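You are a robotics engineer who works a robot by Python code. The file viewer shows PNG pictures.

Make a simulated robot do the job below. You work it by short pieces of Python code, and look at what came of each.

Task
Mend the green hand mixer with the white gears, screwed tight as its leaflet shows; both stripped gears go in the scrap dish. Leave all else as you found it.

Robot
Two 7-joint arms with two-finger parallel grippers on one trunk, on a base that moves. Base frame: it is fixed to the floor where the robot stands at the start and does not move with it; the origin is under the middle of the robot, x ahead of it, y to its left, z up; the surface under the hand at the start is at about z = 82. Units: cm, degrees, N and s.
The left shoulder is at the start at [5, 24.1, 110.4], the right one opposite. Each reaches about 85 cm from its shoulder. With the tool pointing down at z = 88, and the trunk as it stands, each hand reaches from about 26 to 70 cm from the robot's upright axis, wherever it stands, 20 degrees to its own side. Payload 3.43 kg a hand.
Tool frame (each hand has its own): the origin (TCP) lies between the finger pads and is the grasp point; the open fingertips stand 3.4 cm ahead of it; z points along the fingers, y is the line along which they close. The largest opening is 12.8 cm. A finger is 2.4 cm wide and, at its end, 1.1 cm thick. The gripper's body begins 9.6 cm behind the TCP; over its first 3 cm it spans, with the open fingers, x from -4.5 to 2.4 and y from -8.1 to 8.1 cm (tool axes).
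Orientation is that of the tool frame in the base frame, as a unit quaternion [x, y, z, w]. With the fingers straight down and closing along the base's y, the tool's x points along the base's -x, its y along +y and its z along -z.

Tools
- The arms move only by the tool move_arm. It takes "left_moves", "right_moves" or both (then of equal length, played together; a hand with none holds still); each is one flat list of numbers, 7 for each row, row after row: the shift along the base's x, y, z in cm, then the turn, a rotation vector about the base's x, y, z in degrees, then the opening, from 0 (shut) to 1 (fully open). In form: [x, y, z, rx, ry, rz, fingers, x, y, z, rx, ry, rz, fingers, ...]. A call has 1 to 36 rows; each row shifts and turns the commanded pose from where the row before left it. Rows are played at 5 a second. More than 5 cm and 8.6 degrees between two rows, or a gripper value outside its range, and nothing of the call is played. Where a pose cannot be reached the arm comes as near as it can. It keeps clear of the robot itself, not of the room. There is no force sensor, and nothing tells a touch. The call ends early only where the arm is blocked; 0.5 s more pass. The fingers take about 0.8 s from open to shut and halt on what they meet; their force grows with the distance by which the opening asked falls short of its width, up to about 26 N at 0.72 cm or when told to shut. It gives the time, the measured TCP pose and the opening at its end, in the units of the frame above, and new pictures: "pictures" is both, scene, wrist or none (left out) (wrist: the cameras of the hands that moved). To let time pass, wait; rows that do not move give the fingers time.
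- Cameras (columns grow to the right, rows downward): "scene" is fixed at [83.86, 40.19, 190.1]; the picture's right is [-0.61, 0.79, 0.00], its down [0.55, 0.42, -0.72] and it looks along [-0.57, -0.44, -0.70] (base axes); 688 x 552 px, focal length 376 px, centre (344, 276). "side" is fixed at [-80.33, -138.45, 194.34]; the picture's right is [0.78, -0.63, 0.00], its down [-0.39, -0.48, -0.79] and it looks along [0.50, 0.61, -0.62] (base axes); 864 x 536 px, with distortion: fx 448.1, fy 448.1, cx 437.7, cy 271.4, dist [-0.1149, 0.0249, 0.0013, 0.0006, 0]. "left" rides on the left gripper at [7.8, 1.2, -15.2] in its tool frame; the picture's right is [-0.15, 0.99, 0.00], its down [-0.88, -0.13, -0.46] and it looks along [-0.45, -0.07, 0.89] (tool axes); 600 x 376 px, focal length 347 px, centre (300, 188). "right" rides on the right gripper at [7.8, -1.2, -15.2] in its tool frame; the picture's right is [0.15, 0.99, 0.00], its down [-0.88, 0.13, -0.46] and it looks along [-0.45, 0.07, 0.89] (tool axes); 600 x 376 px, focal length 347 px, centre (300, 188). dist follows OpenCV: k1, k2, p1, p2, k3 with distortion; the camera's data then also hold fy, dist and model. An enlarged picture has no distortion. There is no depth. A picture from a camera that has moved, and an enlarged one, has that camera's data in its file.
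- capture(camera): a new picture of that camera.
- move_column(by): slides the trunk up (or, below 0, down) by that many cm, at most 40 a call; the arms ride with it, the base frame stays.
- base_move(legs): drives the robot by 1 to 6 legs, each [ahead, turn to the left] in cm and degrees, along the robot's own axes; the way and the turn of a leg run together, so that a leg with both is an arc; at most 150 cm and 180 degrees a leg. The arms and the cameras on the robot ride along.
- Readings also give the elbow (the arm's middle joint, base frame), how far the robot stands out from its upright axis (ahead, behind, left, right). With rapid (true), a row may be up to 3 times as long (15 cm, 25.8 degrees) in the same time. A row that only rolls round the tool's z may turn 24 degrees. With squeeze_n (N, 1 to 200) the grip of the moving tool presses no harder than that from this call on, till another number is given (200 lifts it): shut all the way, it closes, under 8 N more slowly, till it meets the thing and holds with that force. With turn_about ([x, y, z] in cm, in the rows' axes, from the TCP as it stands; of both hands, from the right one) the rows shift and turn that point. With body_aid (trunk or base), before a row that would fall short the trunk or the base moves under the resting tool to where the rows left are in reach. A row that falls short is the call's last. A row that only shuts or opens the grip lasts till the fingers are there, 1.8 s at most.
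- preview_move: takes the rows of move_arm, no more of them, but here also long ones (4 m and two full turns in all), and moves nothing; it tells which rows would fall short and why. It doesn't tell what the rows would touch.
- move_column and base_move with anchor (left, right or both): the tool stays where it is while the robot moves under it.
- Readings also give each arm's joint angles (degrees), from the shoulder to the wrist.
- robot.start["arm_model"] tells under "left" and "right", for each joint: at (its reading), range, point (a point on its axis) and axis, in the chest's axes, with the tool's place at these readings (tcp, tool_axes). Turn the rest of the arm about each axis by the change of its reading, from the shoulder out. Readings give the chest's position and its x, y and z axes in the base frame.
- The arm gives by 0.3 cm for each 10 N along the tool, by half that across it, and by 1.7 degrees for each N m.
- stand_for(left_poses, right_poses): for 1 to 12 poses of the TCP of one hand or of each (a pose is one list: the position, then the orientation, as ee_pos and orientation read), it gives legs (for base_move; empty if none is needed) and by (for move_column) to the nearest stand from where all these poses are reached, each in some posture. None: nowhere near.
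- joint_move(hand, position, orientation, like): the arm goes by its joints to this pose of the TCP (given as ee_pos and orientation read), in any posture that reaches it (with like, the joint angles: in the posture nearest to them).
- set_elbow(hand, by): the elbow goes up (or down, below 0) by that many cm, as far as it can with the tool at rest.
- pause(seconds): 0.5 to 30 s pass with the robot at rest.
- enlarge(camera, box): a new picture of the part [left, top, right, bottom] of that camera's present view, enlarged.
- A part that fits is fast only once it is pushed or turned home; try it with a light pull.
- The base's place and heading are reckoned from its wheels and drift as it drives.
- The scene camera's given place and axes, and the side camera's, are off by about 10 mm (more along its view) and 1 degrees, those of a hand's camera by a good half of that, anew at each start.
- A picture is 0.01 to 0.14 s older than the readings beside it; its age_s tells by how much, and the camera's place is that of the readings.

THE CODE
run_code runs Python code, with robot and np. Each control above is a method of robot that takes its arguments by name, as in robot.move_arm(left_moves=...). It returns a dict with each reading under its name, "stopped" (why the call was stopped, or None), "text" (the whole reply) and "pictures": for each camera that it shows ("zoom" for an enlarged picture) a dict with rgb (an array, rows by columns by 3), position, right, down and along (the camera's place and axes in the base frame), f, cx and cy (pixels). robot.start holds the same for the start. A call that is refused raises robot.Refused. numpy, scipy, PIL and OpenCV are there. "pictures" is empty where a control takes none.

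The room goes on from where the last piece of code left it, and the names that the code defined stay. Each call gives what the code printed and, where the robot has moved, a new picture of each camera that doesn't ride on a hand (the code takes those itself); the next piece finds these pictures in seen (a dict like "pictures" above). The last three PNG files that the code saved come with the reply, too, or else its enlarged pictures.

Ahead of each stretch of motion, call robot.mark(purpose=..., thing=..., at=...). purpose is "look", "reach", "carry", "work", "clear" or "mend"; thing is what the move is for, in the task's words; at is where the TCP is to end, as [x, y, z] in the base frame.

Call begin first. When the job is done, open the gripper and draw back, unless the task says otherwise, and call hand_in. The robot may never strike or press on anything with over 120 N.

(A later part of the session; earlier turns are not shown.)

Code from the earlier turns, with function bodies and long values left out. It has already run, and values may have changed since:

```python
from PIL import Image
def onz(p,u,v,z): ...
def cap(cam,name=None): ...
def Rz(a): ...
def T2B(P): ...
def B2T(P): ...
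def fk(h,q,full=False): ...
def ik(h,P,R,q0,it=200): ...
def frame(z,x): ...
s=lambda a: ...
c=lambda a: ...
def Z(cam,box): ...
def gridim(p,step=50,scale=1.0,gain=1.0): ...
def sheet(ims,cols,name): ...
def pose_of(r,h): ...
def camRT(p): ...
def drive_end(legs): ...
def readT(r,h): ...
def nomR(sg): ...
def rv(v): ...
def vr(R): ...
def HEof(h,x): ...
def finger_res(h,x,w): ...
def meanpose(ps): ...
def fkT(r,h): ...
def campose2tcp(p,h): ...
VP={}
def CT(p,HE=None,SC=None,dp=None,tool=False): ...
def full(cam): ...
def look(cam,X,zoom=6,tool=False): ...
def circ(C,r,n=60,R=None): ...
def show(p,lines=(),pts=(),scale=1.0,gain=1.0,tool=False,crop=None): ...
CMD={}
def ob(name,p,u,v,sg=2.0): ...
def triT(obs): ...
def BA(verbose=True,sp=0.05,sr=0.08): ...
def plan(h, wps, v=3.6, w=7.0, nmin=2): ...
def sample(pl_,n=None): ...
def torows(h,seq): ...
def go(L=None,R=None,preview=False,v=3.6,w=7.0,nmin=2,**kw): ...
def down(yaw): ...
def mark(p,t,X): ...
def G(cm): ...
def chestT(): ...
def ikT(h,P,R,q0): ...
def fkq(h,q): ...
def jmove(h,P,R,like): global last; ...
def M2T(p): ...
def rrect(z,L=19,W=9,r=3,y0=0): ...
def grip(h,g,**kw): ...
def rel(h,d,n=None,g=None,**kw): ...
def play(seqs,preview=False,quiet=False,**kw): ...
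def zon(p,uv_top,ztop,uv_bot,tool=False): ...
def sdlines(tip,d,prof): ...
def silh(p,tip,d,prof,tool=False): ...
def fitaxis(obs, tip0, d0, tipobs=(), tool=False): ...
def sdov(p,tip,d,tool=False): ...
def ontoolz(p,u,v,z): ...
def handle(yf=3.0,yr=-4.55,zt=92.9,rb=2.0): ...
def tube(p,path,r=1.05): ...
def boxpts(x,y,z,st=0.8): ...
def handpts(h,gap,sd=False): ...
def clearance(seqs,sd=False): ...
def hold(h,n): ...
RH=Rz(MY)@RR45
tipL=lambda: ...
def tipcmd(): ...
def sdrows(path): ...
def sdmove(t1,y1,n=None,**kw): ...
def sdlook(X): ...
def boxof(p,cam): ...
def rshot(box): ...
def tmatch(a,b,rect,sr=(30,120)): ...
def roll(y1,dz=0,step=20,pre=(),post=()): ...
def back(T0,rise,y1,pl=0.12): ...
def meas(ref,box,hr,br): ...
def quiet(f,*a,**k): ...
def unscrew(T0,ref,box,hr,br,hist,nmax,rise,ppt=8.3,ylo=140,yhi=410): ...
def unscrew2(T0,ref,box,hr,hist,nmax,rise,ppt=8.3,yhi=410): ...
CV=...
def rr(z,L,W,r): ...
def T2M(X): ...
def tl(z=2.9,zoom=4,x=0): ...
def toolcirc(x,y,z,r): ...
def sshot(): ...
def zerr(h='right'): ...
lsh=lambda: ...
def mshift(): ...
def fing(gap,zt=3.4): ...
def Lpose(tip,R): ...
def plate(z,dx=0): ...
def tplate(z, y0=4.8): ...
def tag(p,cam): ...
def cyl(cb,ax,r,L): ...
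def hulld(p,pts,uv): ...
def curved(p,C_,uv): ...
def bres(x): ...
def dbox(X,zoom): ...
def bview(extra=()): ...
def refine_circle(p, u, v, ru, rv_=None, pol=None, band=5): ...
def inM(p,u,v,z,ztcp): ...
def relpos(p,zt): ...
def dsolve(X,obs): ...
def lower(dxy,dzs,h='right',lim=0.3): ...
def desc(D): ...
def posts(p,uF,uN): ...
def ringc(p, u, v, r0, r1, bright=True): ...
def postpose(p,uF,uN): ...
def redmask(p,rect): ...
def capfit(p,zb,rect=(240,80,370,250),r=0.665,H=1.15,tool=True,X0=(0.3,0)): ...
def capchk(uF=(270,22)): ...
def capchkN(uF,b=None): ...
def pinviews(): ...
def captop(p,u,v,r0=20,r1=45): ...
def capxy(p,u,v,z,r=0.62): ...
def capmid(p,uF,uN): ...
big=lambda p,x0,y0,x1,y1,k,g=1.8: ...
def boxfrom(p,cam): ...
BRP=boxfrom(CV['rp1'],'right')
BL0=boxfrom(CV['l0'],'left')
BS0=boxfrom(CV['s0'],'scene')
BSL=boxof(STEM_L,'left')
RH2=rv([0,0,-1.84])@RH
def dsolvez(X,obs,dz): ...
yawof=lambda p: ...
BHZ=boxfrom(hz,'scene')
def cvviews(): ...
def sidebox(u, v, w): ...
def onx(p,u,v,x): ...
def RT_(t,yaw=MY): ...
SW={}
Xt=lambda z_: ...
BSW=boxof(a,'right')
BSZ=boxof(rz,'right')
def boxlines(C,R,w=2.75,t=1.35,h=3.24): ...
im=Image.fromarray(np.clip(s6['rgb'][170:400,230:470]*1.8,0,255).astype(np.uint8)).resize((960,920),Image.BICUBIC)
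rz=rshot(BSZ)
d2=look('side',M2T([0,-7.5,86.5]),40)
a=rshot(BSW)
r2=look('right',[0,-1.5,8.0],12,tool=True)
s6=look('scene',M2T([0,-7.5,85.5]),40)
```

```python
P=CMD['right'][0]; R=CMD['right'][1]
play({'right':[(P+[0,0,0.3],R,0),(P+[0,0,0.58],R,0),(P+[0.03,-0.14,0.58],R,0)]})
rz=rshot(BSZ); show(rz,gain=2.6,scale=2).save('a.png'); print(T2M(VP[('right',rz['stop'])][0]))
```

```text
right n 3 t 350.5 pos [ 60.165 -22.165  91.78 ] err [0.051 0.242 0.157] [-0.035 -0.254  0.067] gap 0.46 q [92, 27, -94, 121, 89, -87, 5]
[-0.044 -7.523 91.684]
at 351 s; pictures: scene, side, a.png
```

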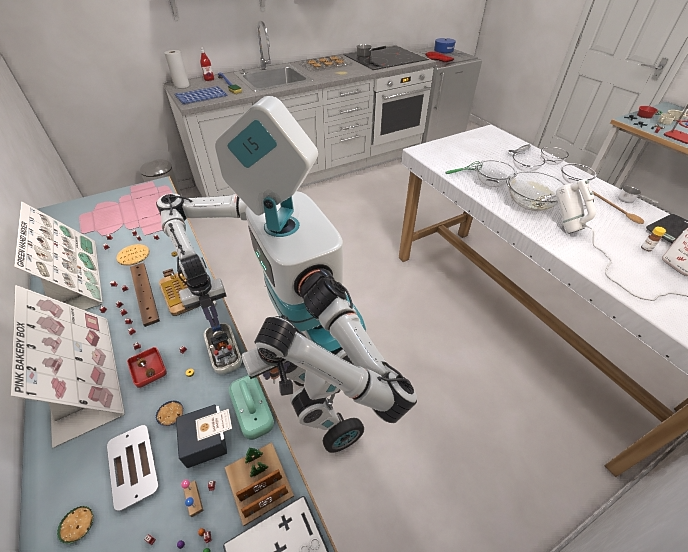

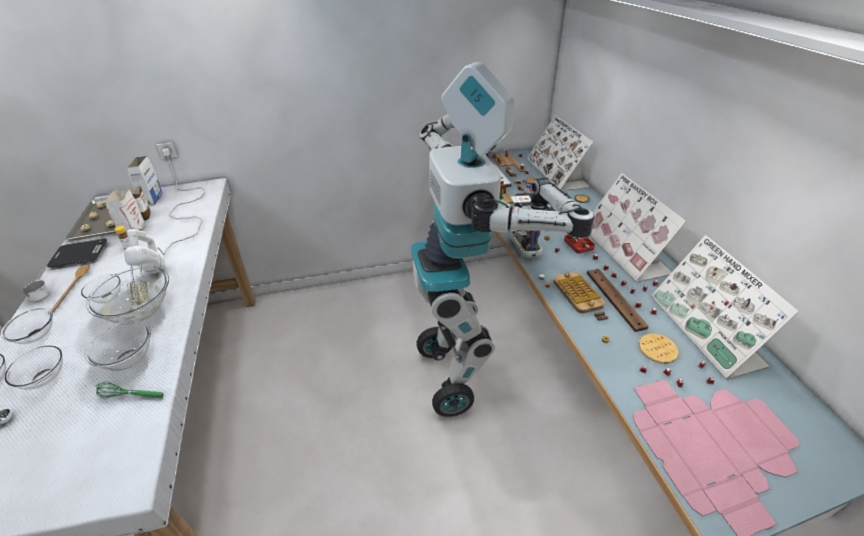

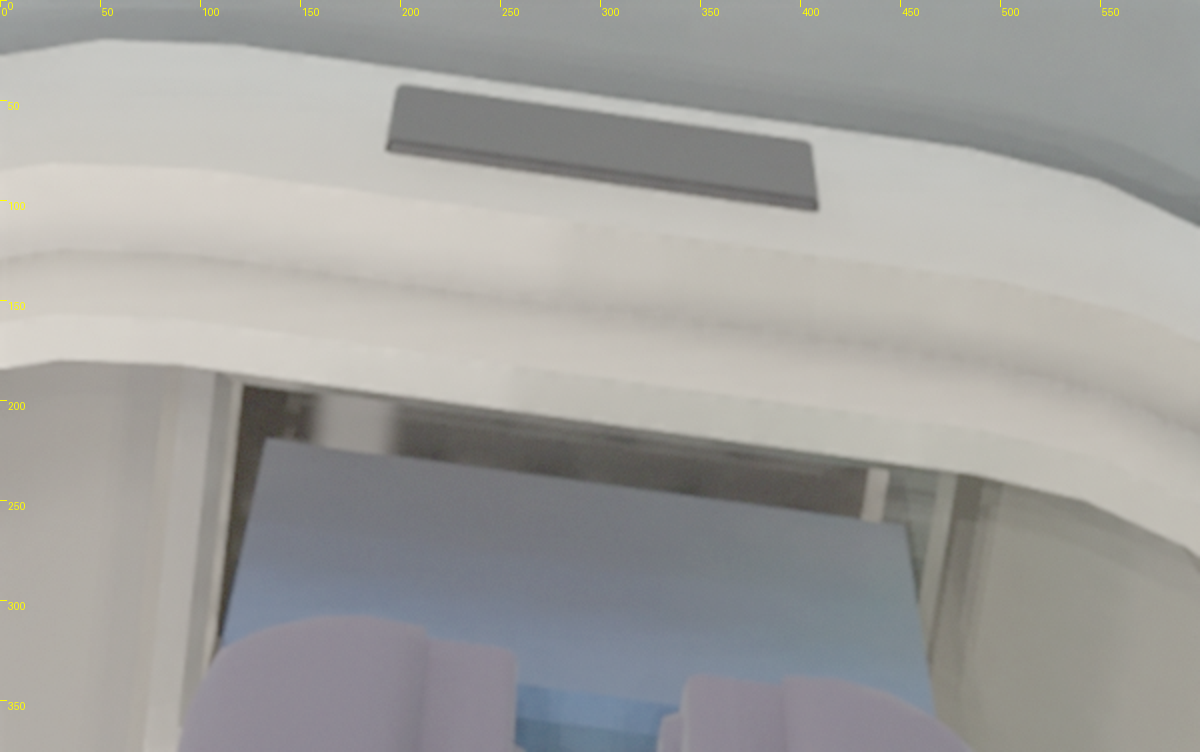

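```python
print(ontoolz(rz,121,193,8.0))
ok=lower((0.05,-0.07),[0.4,0.4],lim=0.28)
rz=rshot(BSZ); d2=look('side',M2T([0,-7.5,86.5]),40); a=rshot(BSW)
sheet([show(rz,gain=2.4),show(a,gain=1.4),show(d2,gain=1.3)],2,'a.png')
```

```text
[ 0.698 -1.519  8.   ]
z 91.22 zerr 0.04
z 90.82 zerr 0.09
at 352 s; pictures: scene, side, a.png
```

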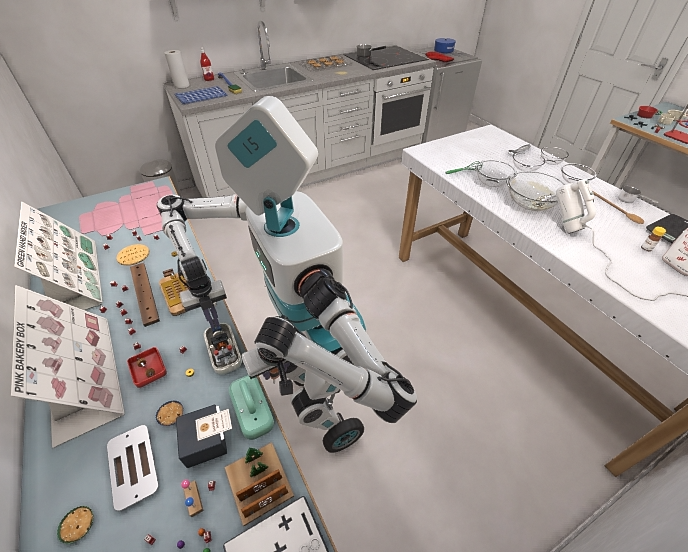

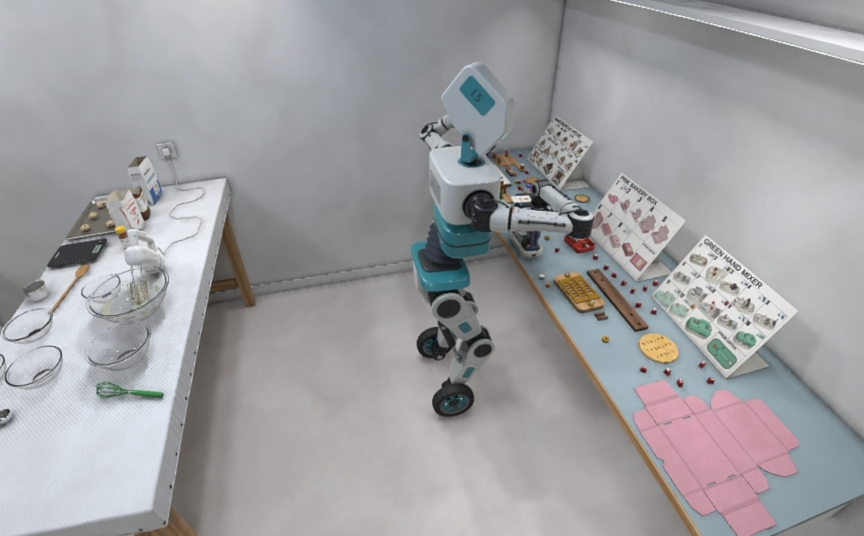

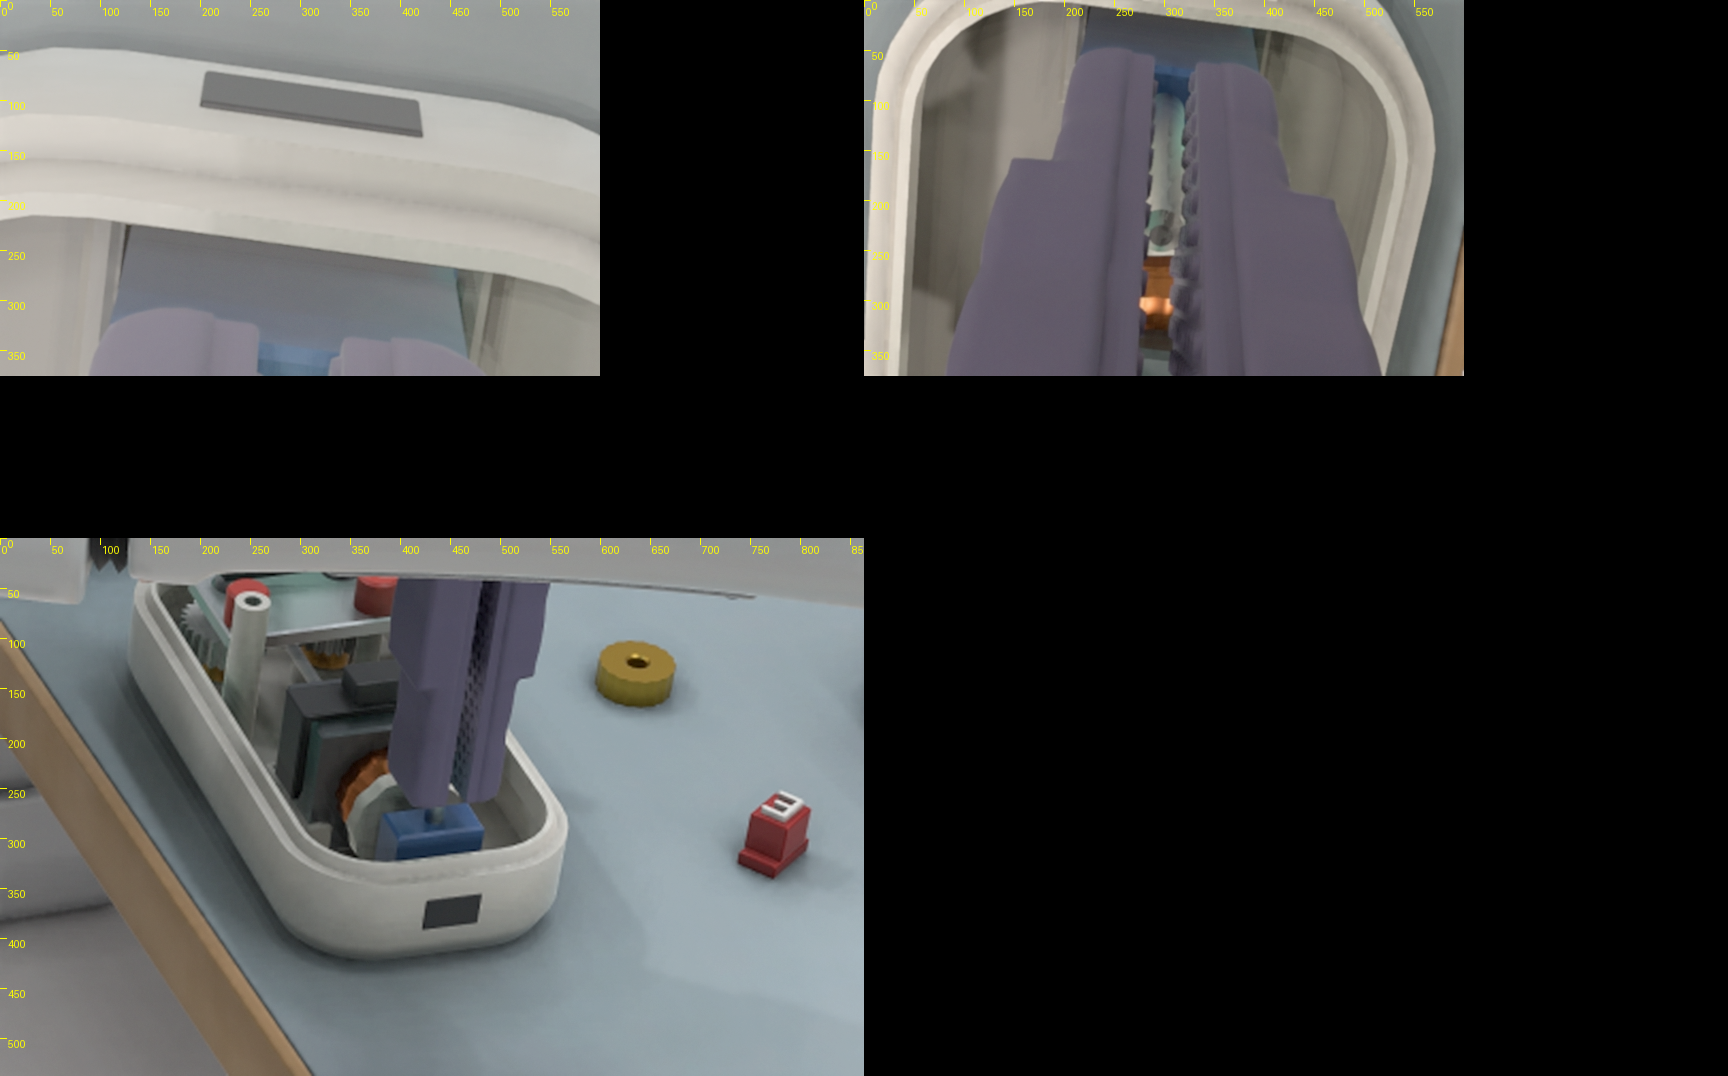

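```python
ok=lower((0,0),[0.4,0.35,0.3],lim=0.25)
d2=look('side',M2T([0,-7.5,86.5]),40); a=rshot(BSW); s6=look('scene',M2T([0,-7.5,85.5]),40)
sheet([show(a,gain=1.4),show(d2,gain=1.3),show(s6,gain=1.5)],2,'a.png'); print(T2M(VP[('right',a['stop'])][0]))
```

```text
z 90.42 zerr 0.06
z 90.07 zerr 0.35
[ 0.081 -7.59  90.431]
at 353 s; pictures: scene, side, a.png
```

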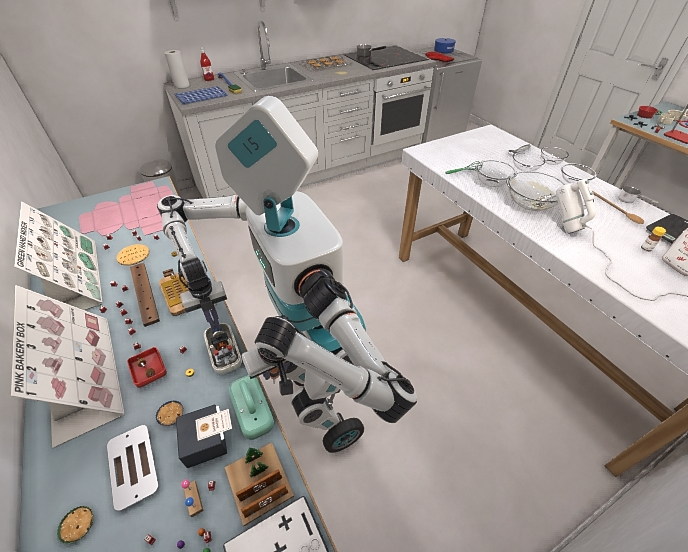

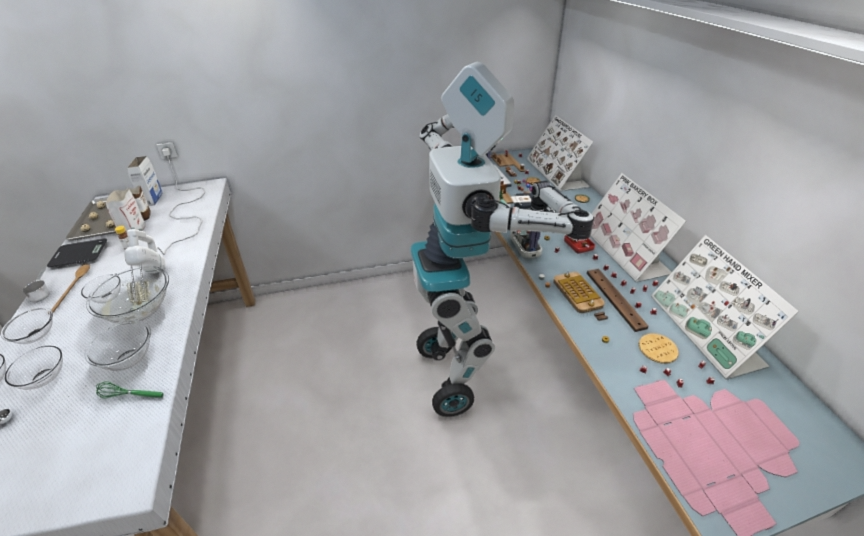

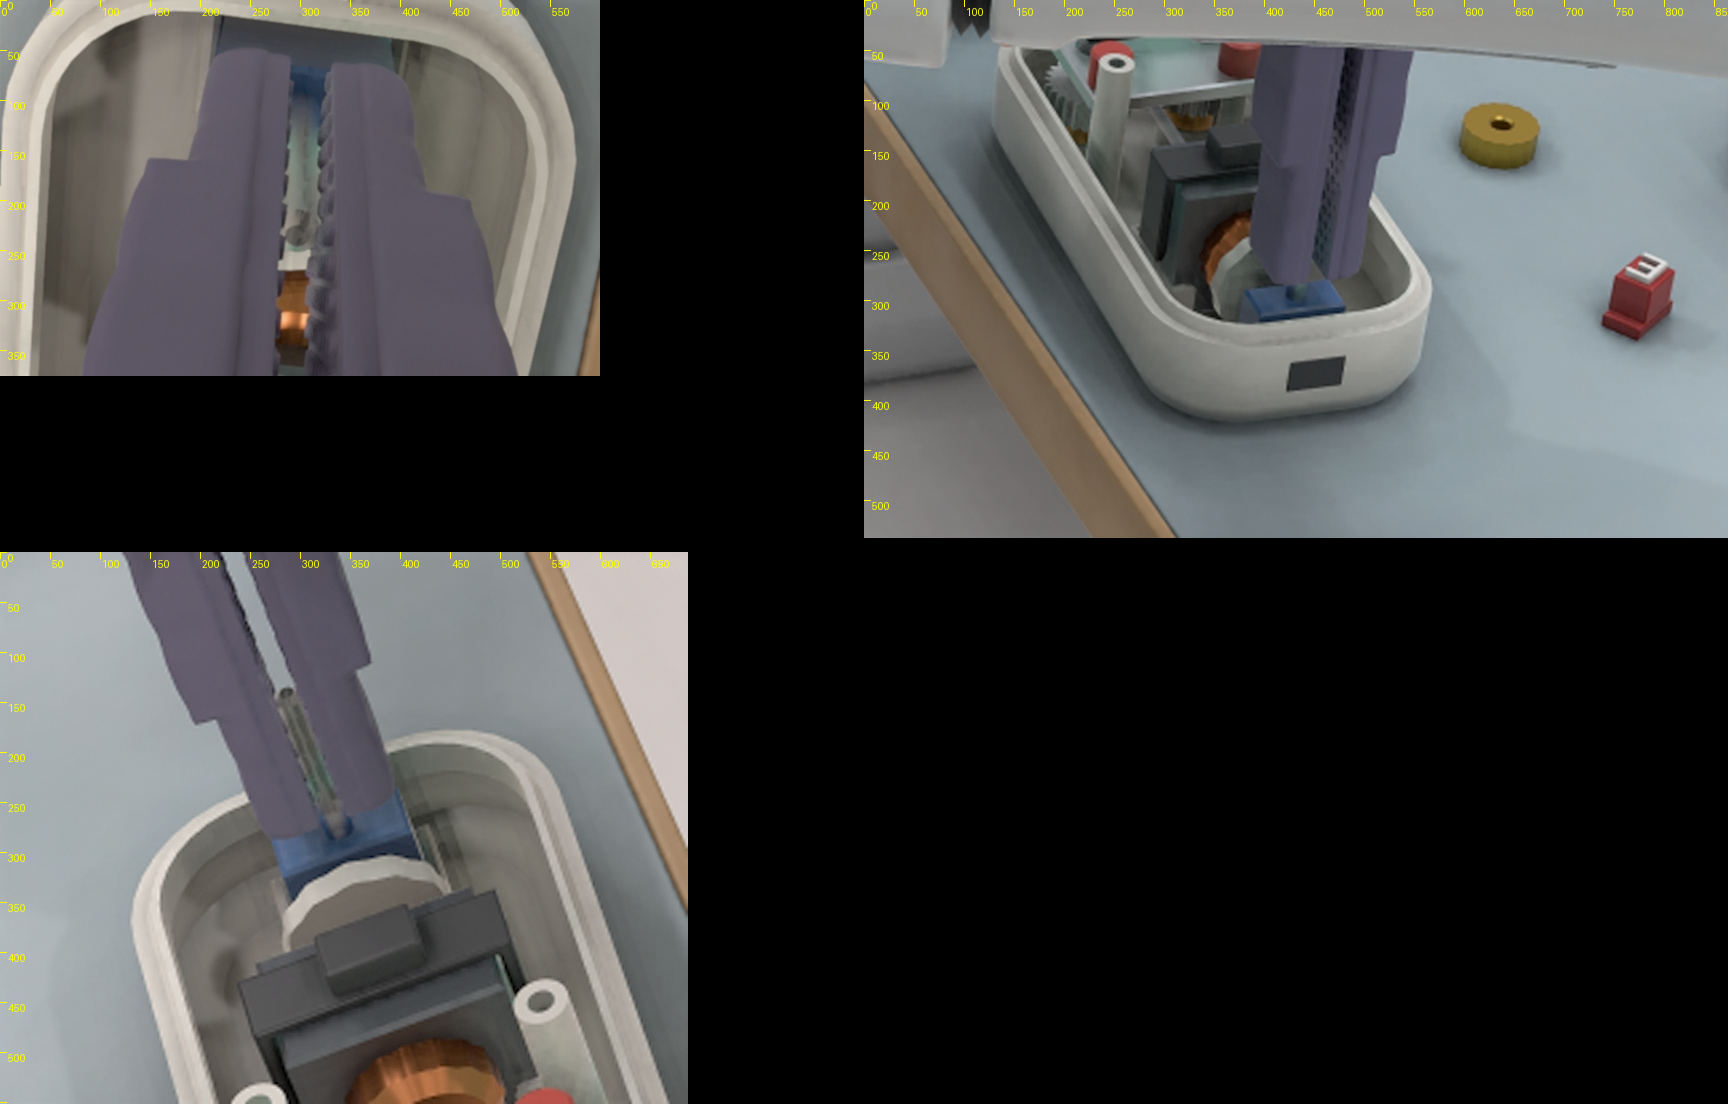

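```python
d_a=d2; a_a=a
ok=lower((0,0),[0.35],lim=0.9)
d2=look('side',M2T([0,-7.5,86.5]),40); a=rshot(BSW)
m=tmatch(d_a,d2,(375,275,485,315),(8,8)); print('box in side picture',m,'in hand',tmatch(a_a,a,(280,70,330,250),(6,10)))
if abs(m[1])<1.0:
    P=CMD['right'][0]; R=CMD['right'][1]
    play({'right':[(P+[0,0,0.35],R,0),(P+[0,0,0.6],R,0),(P+[0,0,0.6],R,G(2.2))]})
    a=rshot(BSW); d2=look('side',M2T([0,-7.5,86.5]),40); s6=look('scene',M2T([0,-7.5,87.5]),40)
    SW['seat']=a; SW['seats']=s6
    sheet([show(a,gain=1.4,tool=True,lines=[[[0,0,0.3],[0,0,4.95]]]),show(d2,gain=1.3),show(s6,gain=1.5)],2,'a.png')
```

```text
z 89.72 zerr 0.69
box in side picture [0.228 0.019 0.998] in hand [-0.008 -0.013  0.999]
right n 3 t 354.6 pos [ 60.296 -22.238  90.47 ] err [0.132 0.239 0.147] [-0.065 -0.094  0.067] gap 2.16 q [90, 27, -95, 120, 88, -86, 5]
at 355 s; pictures: scene, side, a.png
```

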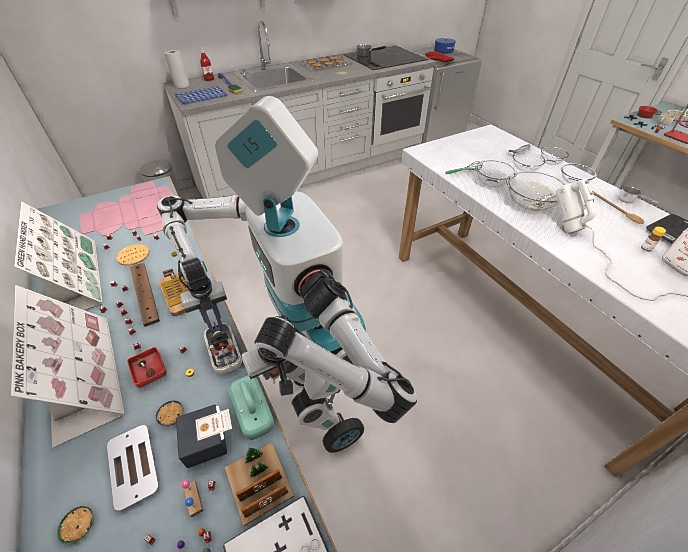

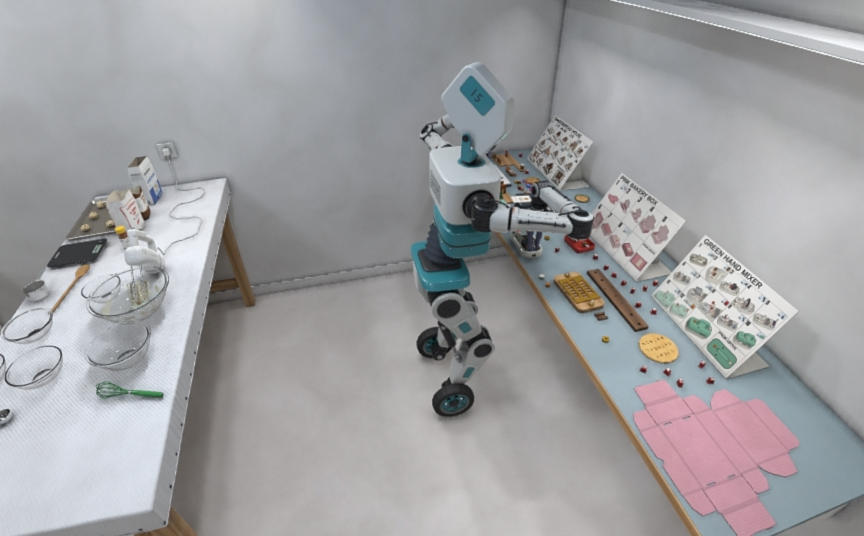

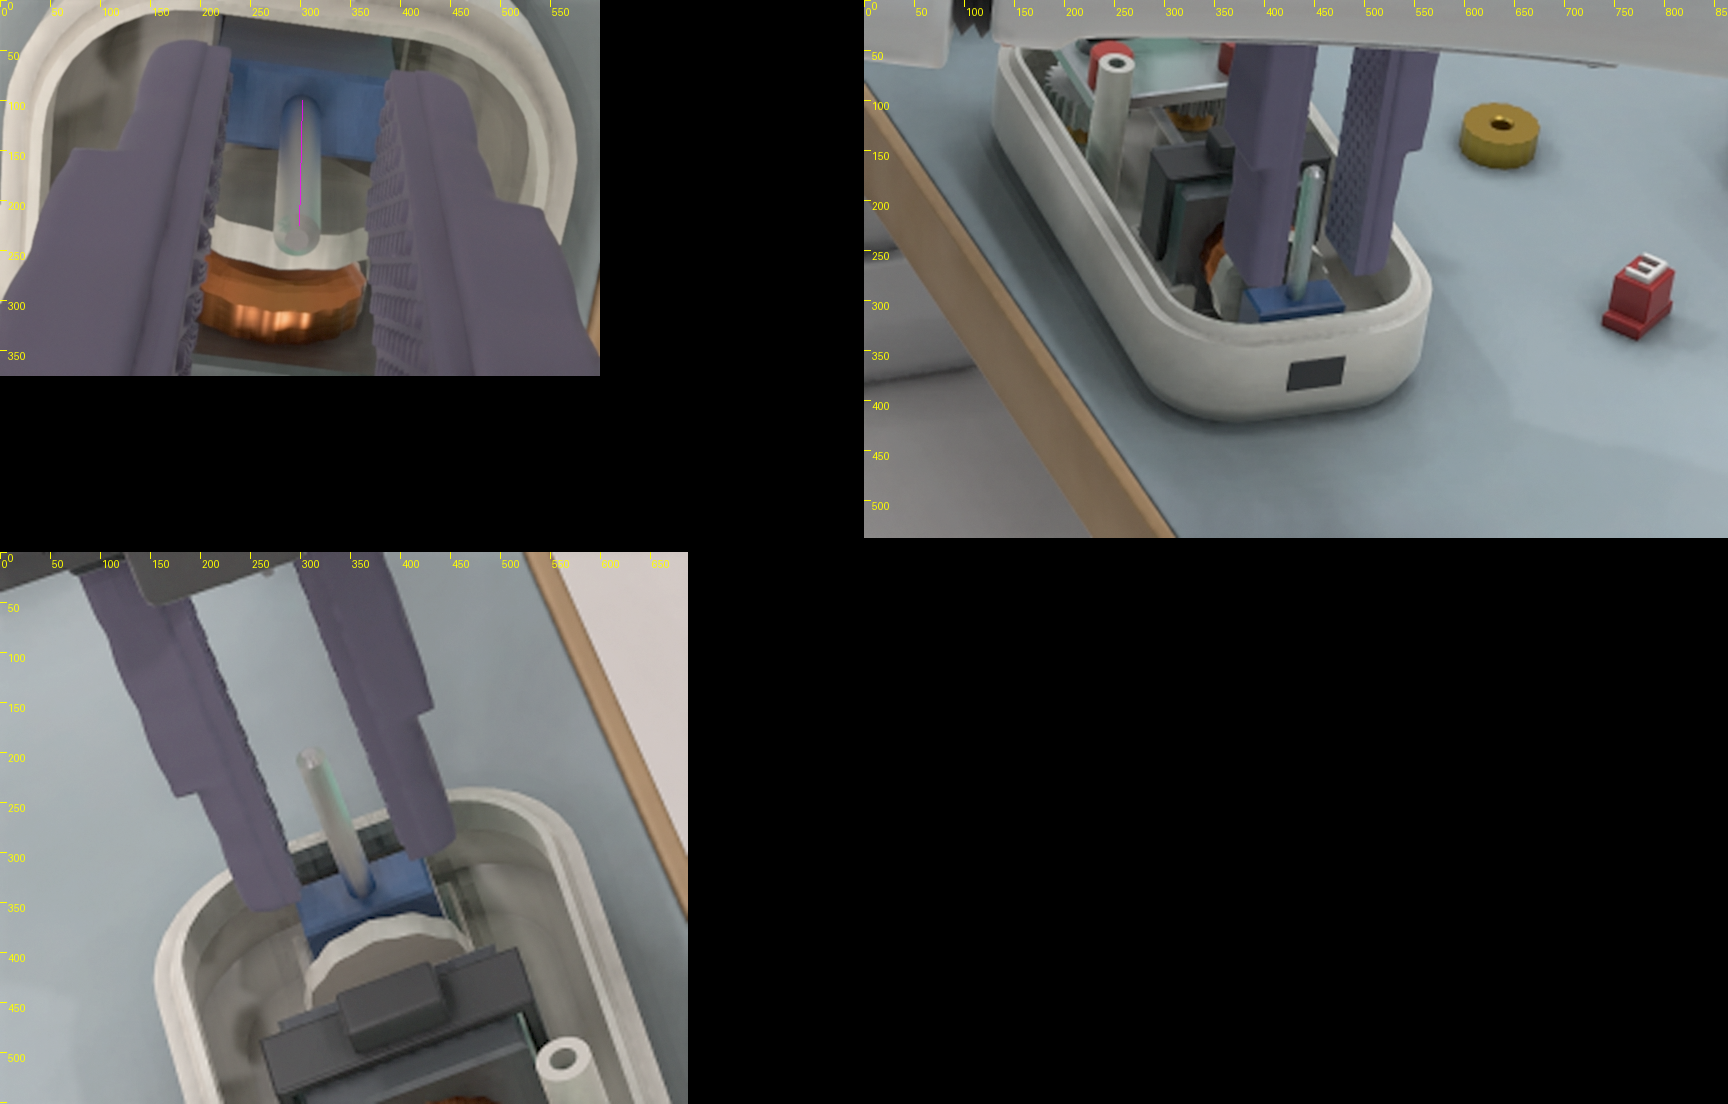

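```python
sI=look('scene',M2T([0,1.5,86.5]),11); sH=tag(Z('scene',BHZ),'scene'); lS=tag(Z('left',BSL),'left'); dI=look('side',M2T([0,-2,86]),40)
REF2=dict(sH=sH,lS=lS,sR=s6,s=tag(Z('scene',BS0),'scene'),l=tag(Z('left',BL0),'left'),d=d2,r=a)
sheet([show(sI,gain=1.3),show(sH,gain=1.3),show(dI,gain=1.3),show(lS,gain=1.2)],2,'a.png')
X,e=triT([(a,297,237),(s6,310,204),(d2,449,171)]); print('shaft tip',X,T2M(X),e)
X,e=triT([(a,297,237),(s6,310,204)]); print('shaft tip',X,T2M(X),e)
```

```text
shaft tip [ 60.266 -22.114  90.056] [ 0.096 -7.416 90.056] [0.022001805511667943, 0.01774835789193026, 0.02187256432104679]
shaft tip [ 60.27  -22.105  90.087] [ 0.1   -7.406 90.087] [0.007800077525612651, 0.00780007752560159]
at 355 s; pictures: a.png
```

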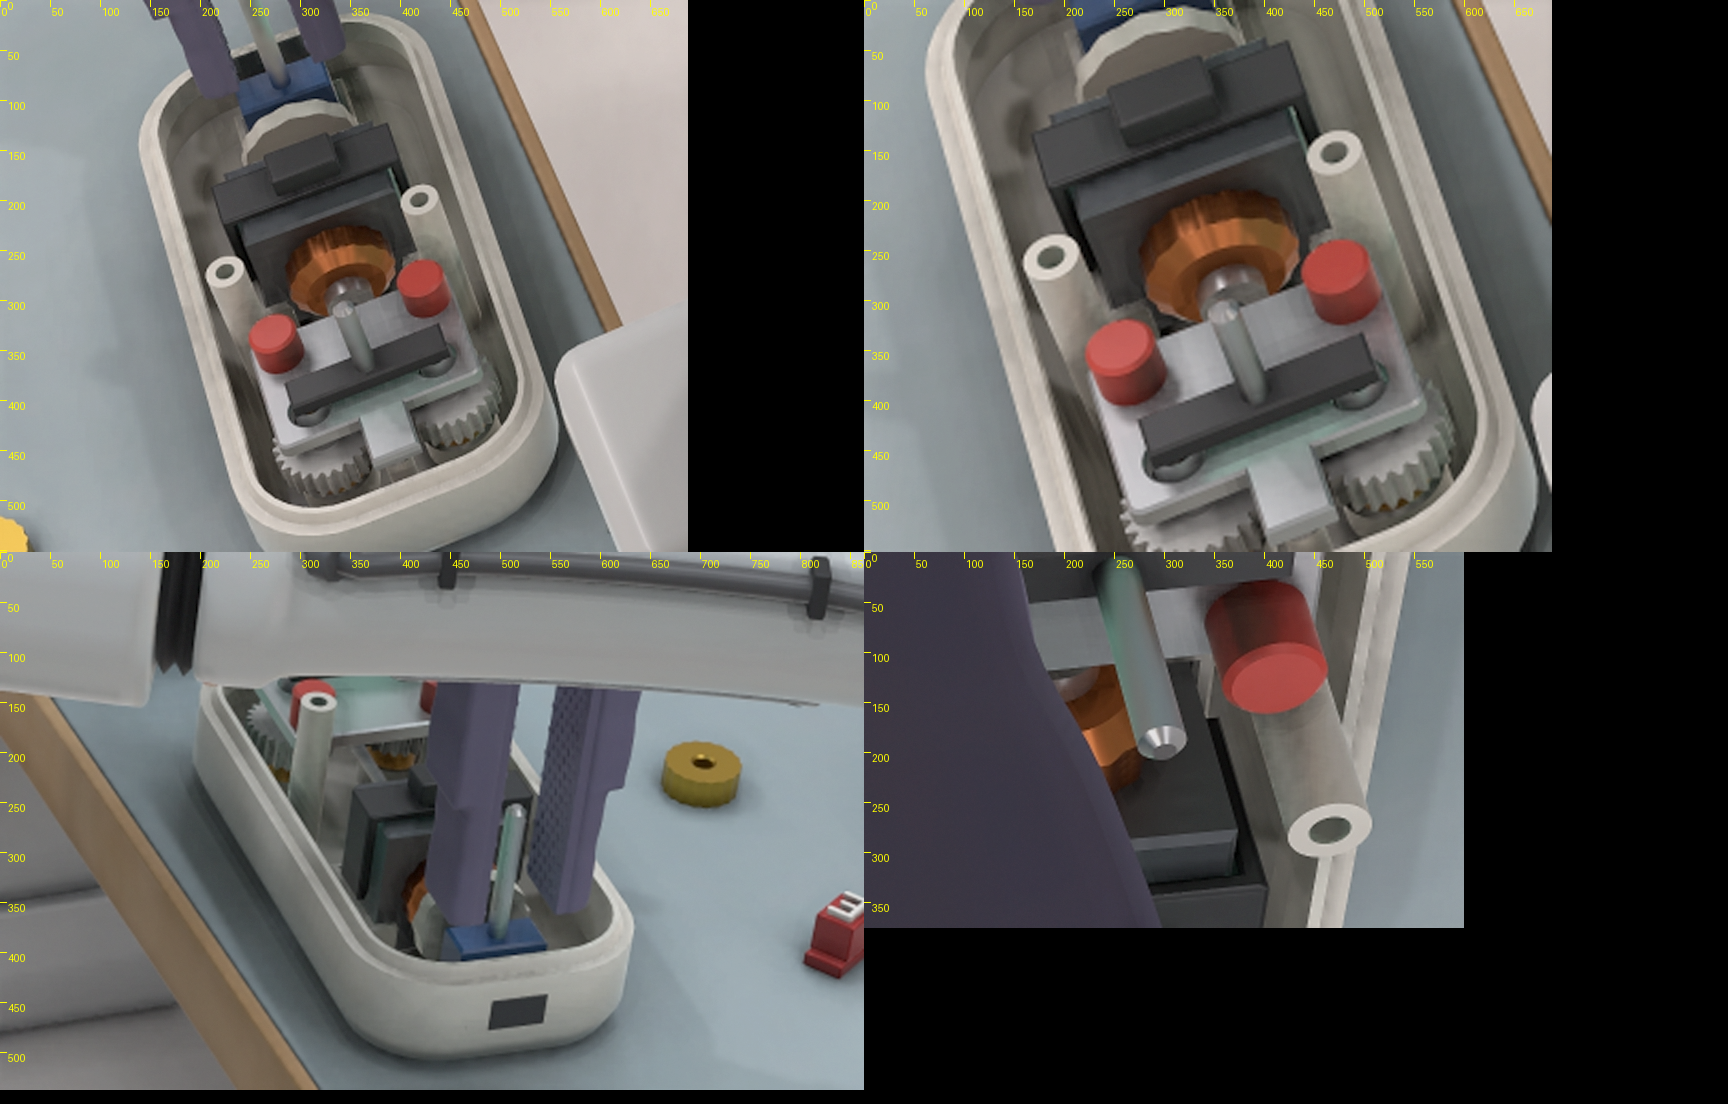

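```python
P0,R0=CMD['right']; PK=CV['park2'][0].copy(); zt=RH[:,2]
mark('reach','green cover',PK)
Rmid=rv(vr(RH@R0.T)*0.5)@R0
wr=[(P0+[0,0,2.0],R0,G(2.4),1.3),(P0+[0,0.3,5.2],R0,G(2.8),2.0),(np.array([59.8,-12,97.4]),Rmid,G(3.6)),(PK-zt*6.0,RH,G(4.4)),(PK-zt*2.2,RH,G(4.4),2.0),(PK,RH,G(4.4),1.0)]
sq={'right':sample(plan('right',wr))}; print(len(sq['right']),clearance(sq,True)); print(np.array([x[0] for x in sq['right']]))
r=play(sq)
a=rshot(BRP); print('handle',tmatch(CV['rp2'],a,(245,20,375,345),(30,19)))
sheet([show(a),show(CV['rp2'])],2,'a.png')
```

```text
18 [31.  31.1 31.3 31.7 31.6 30.6 27.4 23.5 20.1 16.2 12.7 10.   8.6  8.3  8.2  8.2  8.1  8. ]
[[ 60.164 -22.477  90.55 ]
 [ 60.164 -22.477  91.367]
 [ 60.164 -22.469  92.759]
 [ 60.164 -22.317  94.772]
 [ 60.154 -21.774  95.907]
 [ 60.08  -19.433  96.638]
 [ 59.958 -15.972  97.162]
 [ 59.821 -12.478  97.395]
 [ 59.643  -9.238  97.298]
 [ 59.387  -5.623  96.952]
 [ 59.139  -2.155  96.424]
 [ 58.985   0.617  95.78 ]
 [ 58.978   2.353  94.868]
 [ 59.012   3.583  93.418]
 [ 59.034   4.466  92.435]
 [ 59.049   5.174  91.727]
 [ 59.057   5.547  91.354]
 [ 59.058   5.631  91.27 ]]
right n 18 t 358.5 pos [59.107  5.866 91.3  ] err [0.048 0.236 0.03 ] [-0.039  0.149  0.161] gap 4.34 q [72, 5, -89, 104, 65, -49, 11]
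handle [-2.311  0.198  0.994]
at 358 s; pictures: scene, side, a.png
```

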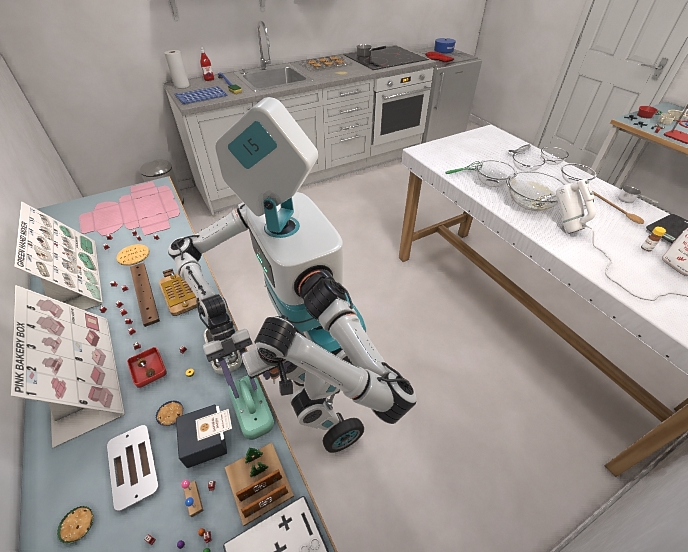

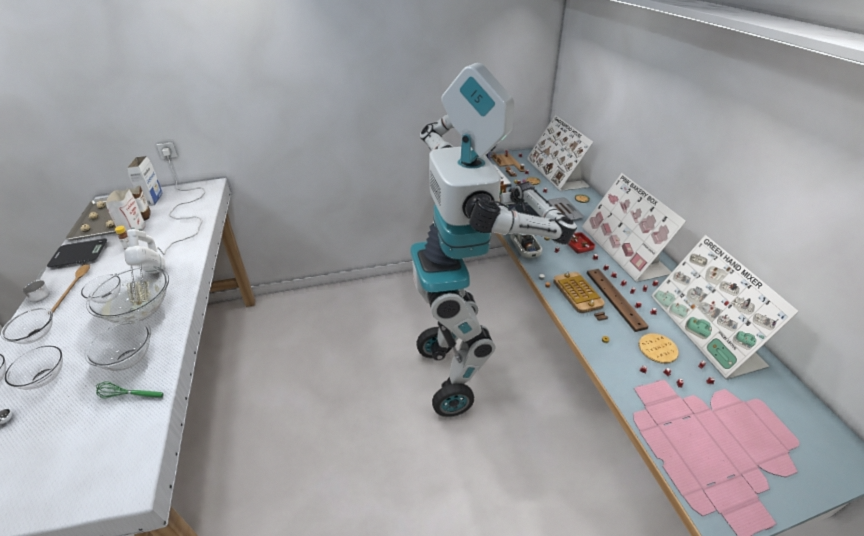

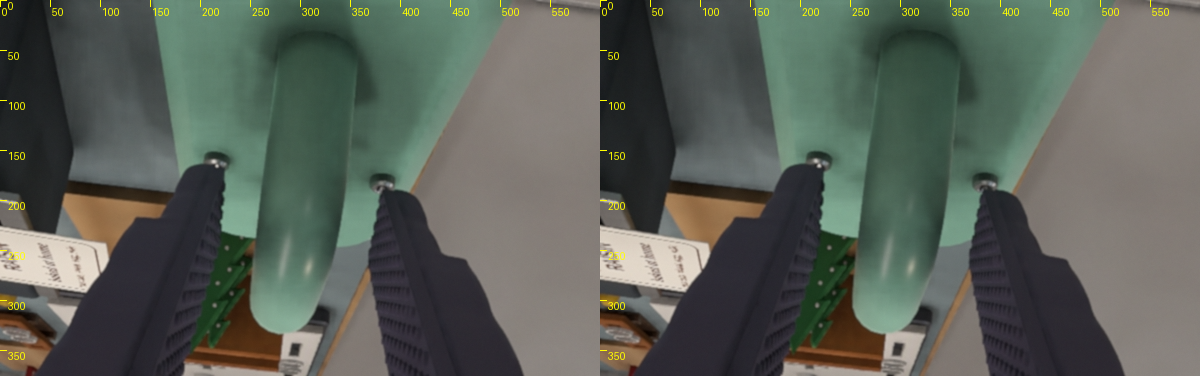

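```python
r=grip('right',0)
P0=CMD['right'][0]; PS_=np.array([60.2,-18.56,94.9]); PT=PS_+[0,0,1.85]
mark('carry','green cover',PS_)
wp=[(P0+[0,0,2.0],RH,0,1.5),(P0+[0.1,-1.2,8.5],RH,0),(P0+[0.5,-8,11.2],RH2,0),(PT+[0,4,5.55],RH2,0),(PT+[0,0.3,4.2],RH2,0,2.0),(PT+[0,0,2.4],RH2,0,1.5),(PT,RH2,0,0.9)]
sq={'right':sample(plan('right',wp))}; print(np.array([x[0] for x in sq['right']])[-8:])
r=play(sq)
V=cvviews(); print(zerr())
```

```text
right n 1 t 359.4 pos [59.107  5.866 91.29 ] err [0.048 0.236 0.02 ] [-0.039  0.149  0.161] gap 2.0 q [72, 5, -89, 104, 65, -49, 11]
[[ 60.135 -12.166 102.372]
 [ 60.2   -15.281 102.233]
 [ 60.2   -17.684 101.483]
 [ 60.2   -18.456 100.179]
 [ 60.2   -18.56   98.648]
 [ 60.2   -18.56   97.531]
 [ 60.2   -18.56   96.905]
 [ 60.2   -18.56   96.75 ]]
right n 15 t 362.7 pos [ 60.42  -18.425  96.74 ] err [ 0.22   0.135 -0.01 ] [ 0.087  0.092 -0.19 ] gap 2.0 q [69, 52, -73, 131, 91, -54, -15]
-0.07433515310006555
at 363 s; pictures: scene, side, a.png
```

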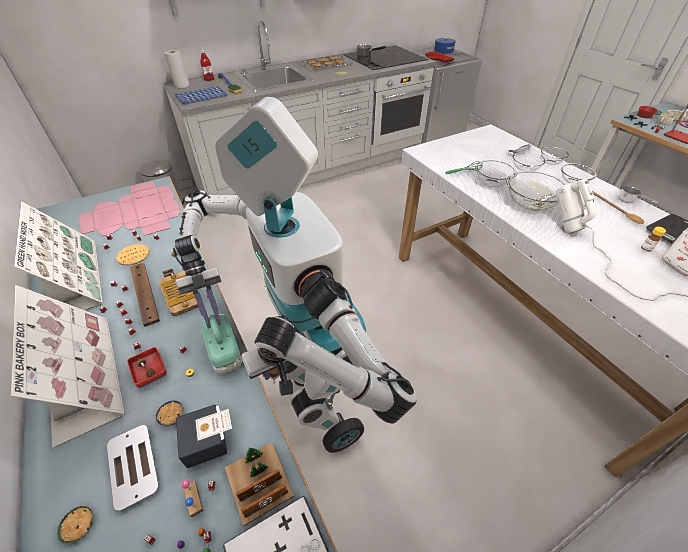

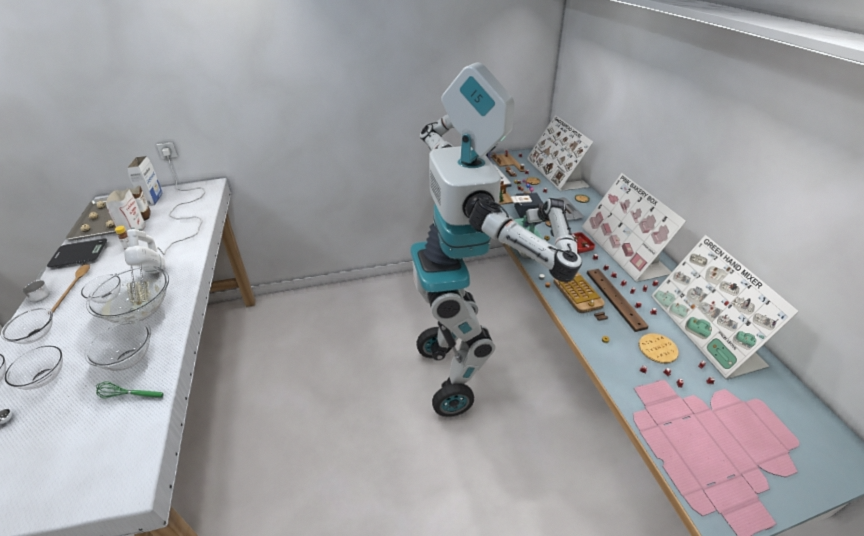

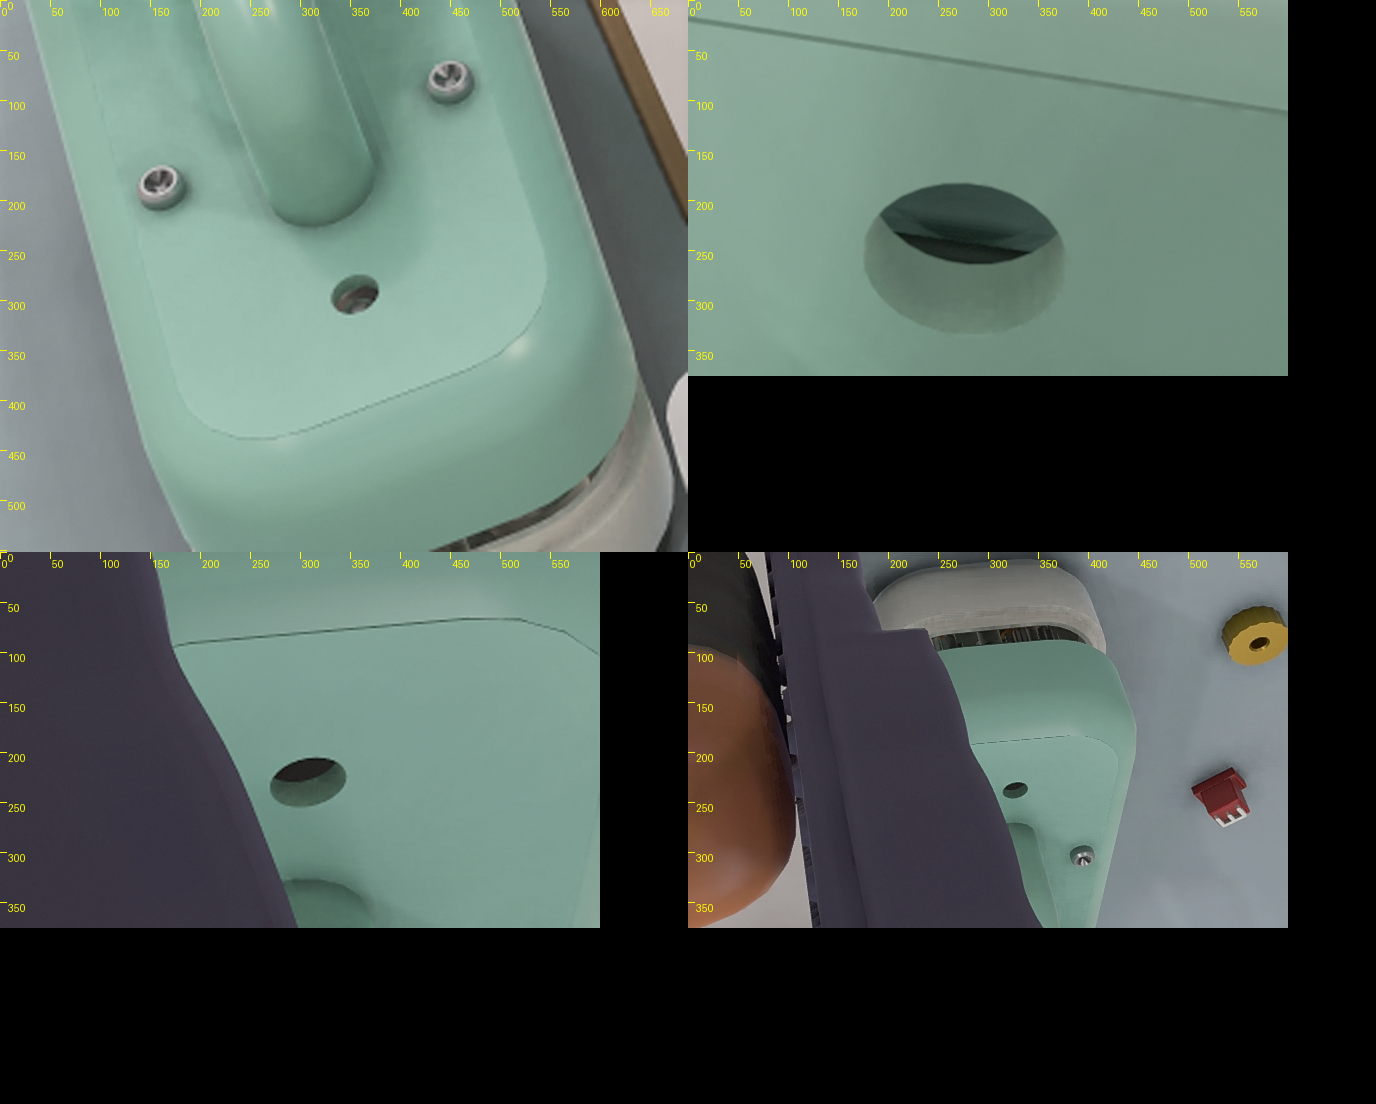

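```python
print('rear hole now',onz(CT(V[1]),277,258,90.87),'first try',onz(CT(rz_:=tag(dict(V[1]),'right')),278,239,90.87))
ok=lower((0.01,0.0),[0.6],lim=0.25)
V=cvviews()
```

```text
rear hole now [ 60.131 -21.699  90.87 ] first try [ 60.136 -21.816  90.87 ]
z 96.15 zerr -0.01
at 364 s; pictures: scene, side, a.png
```

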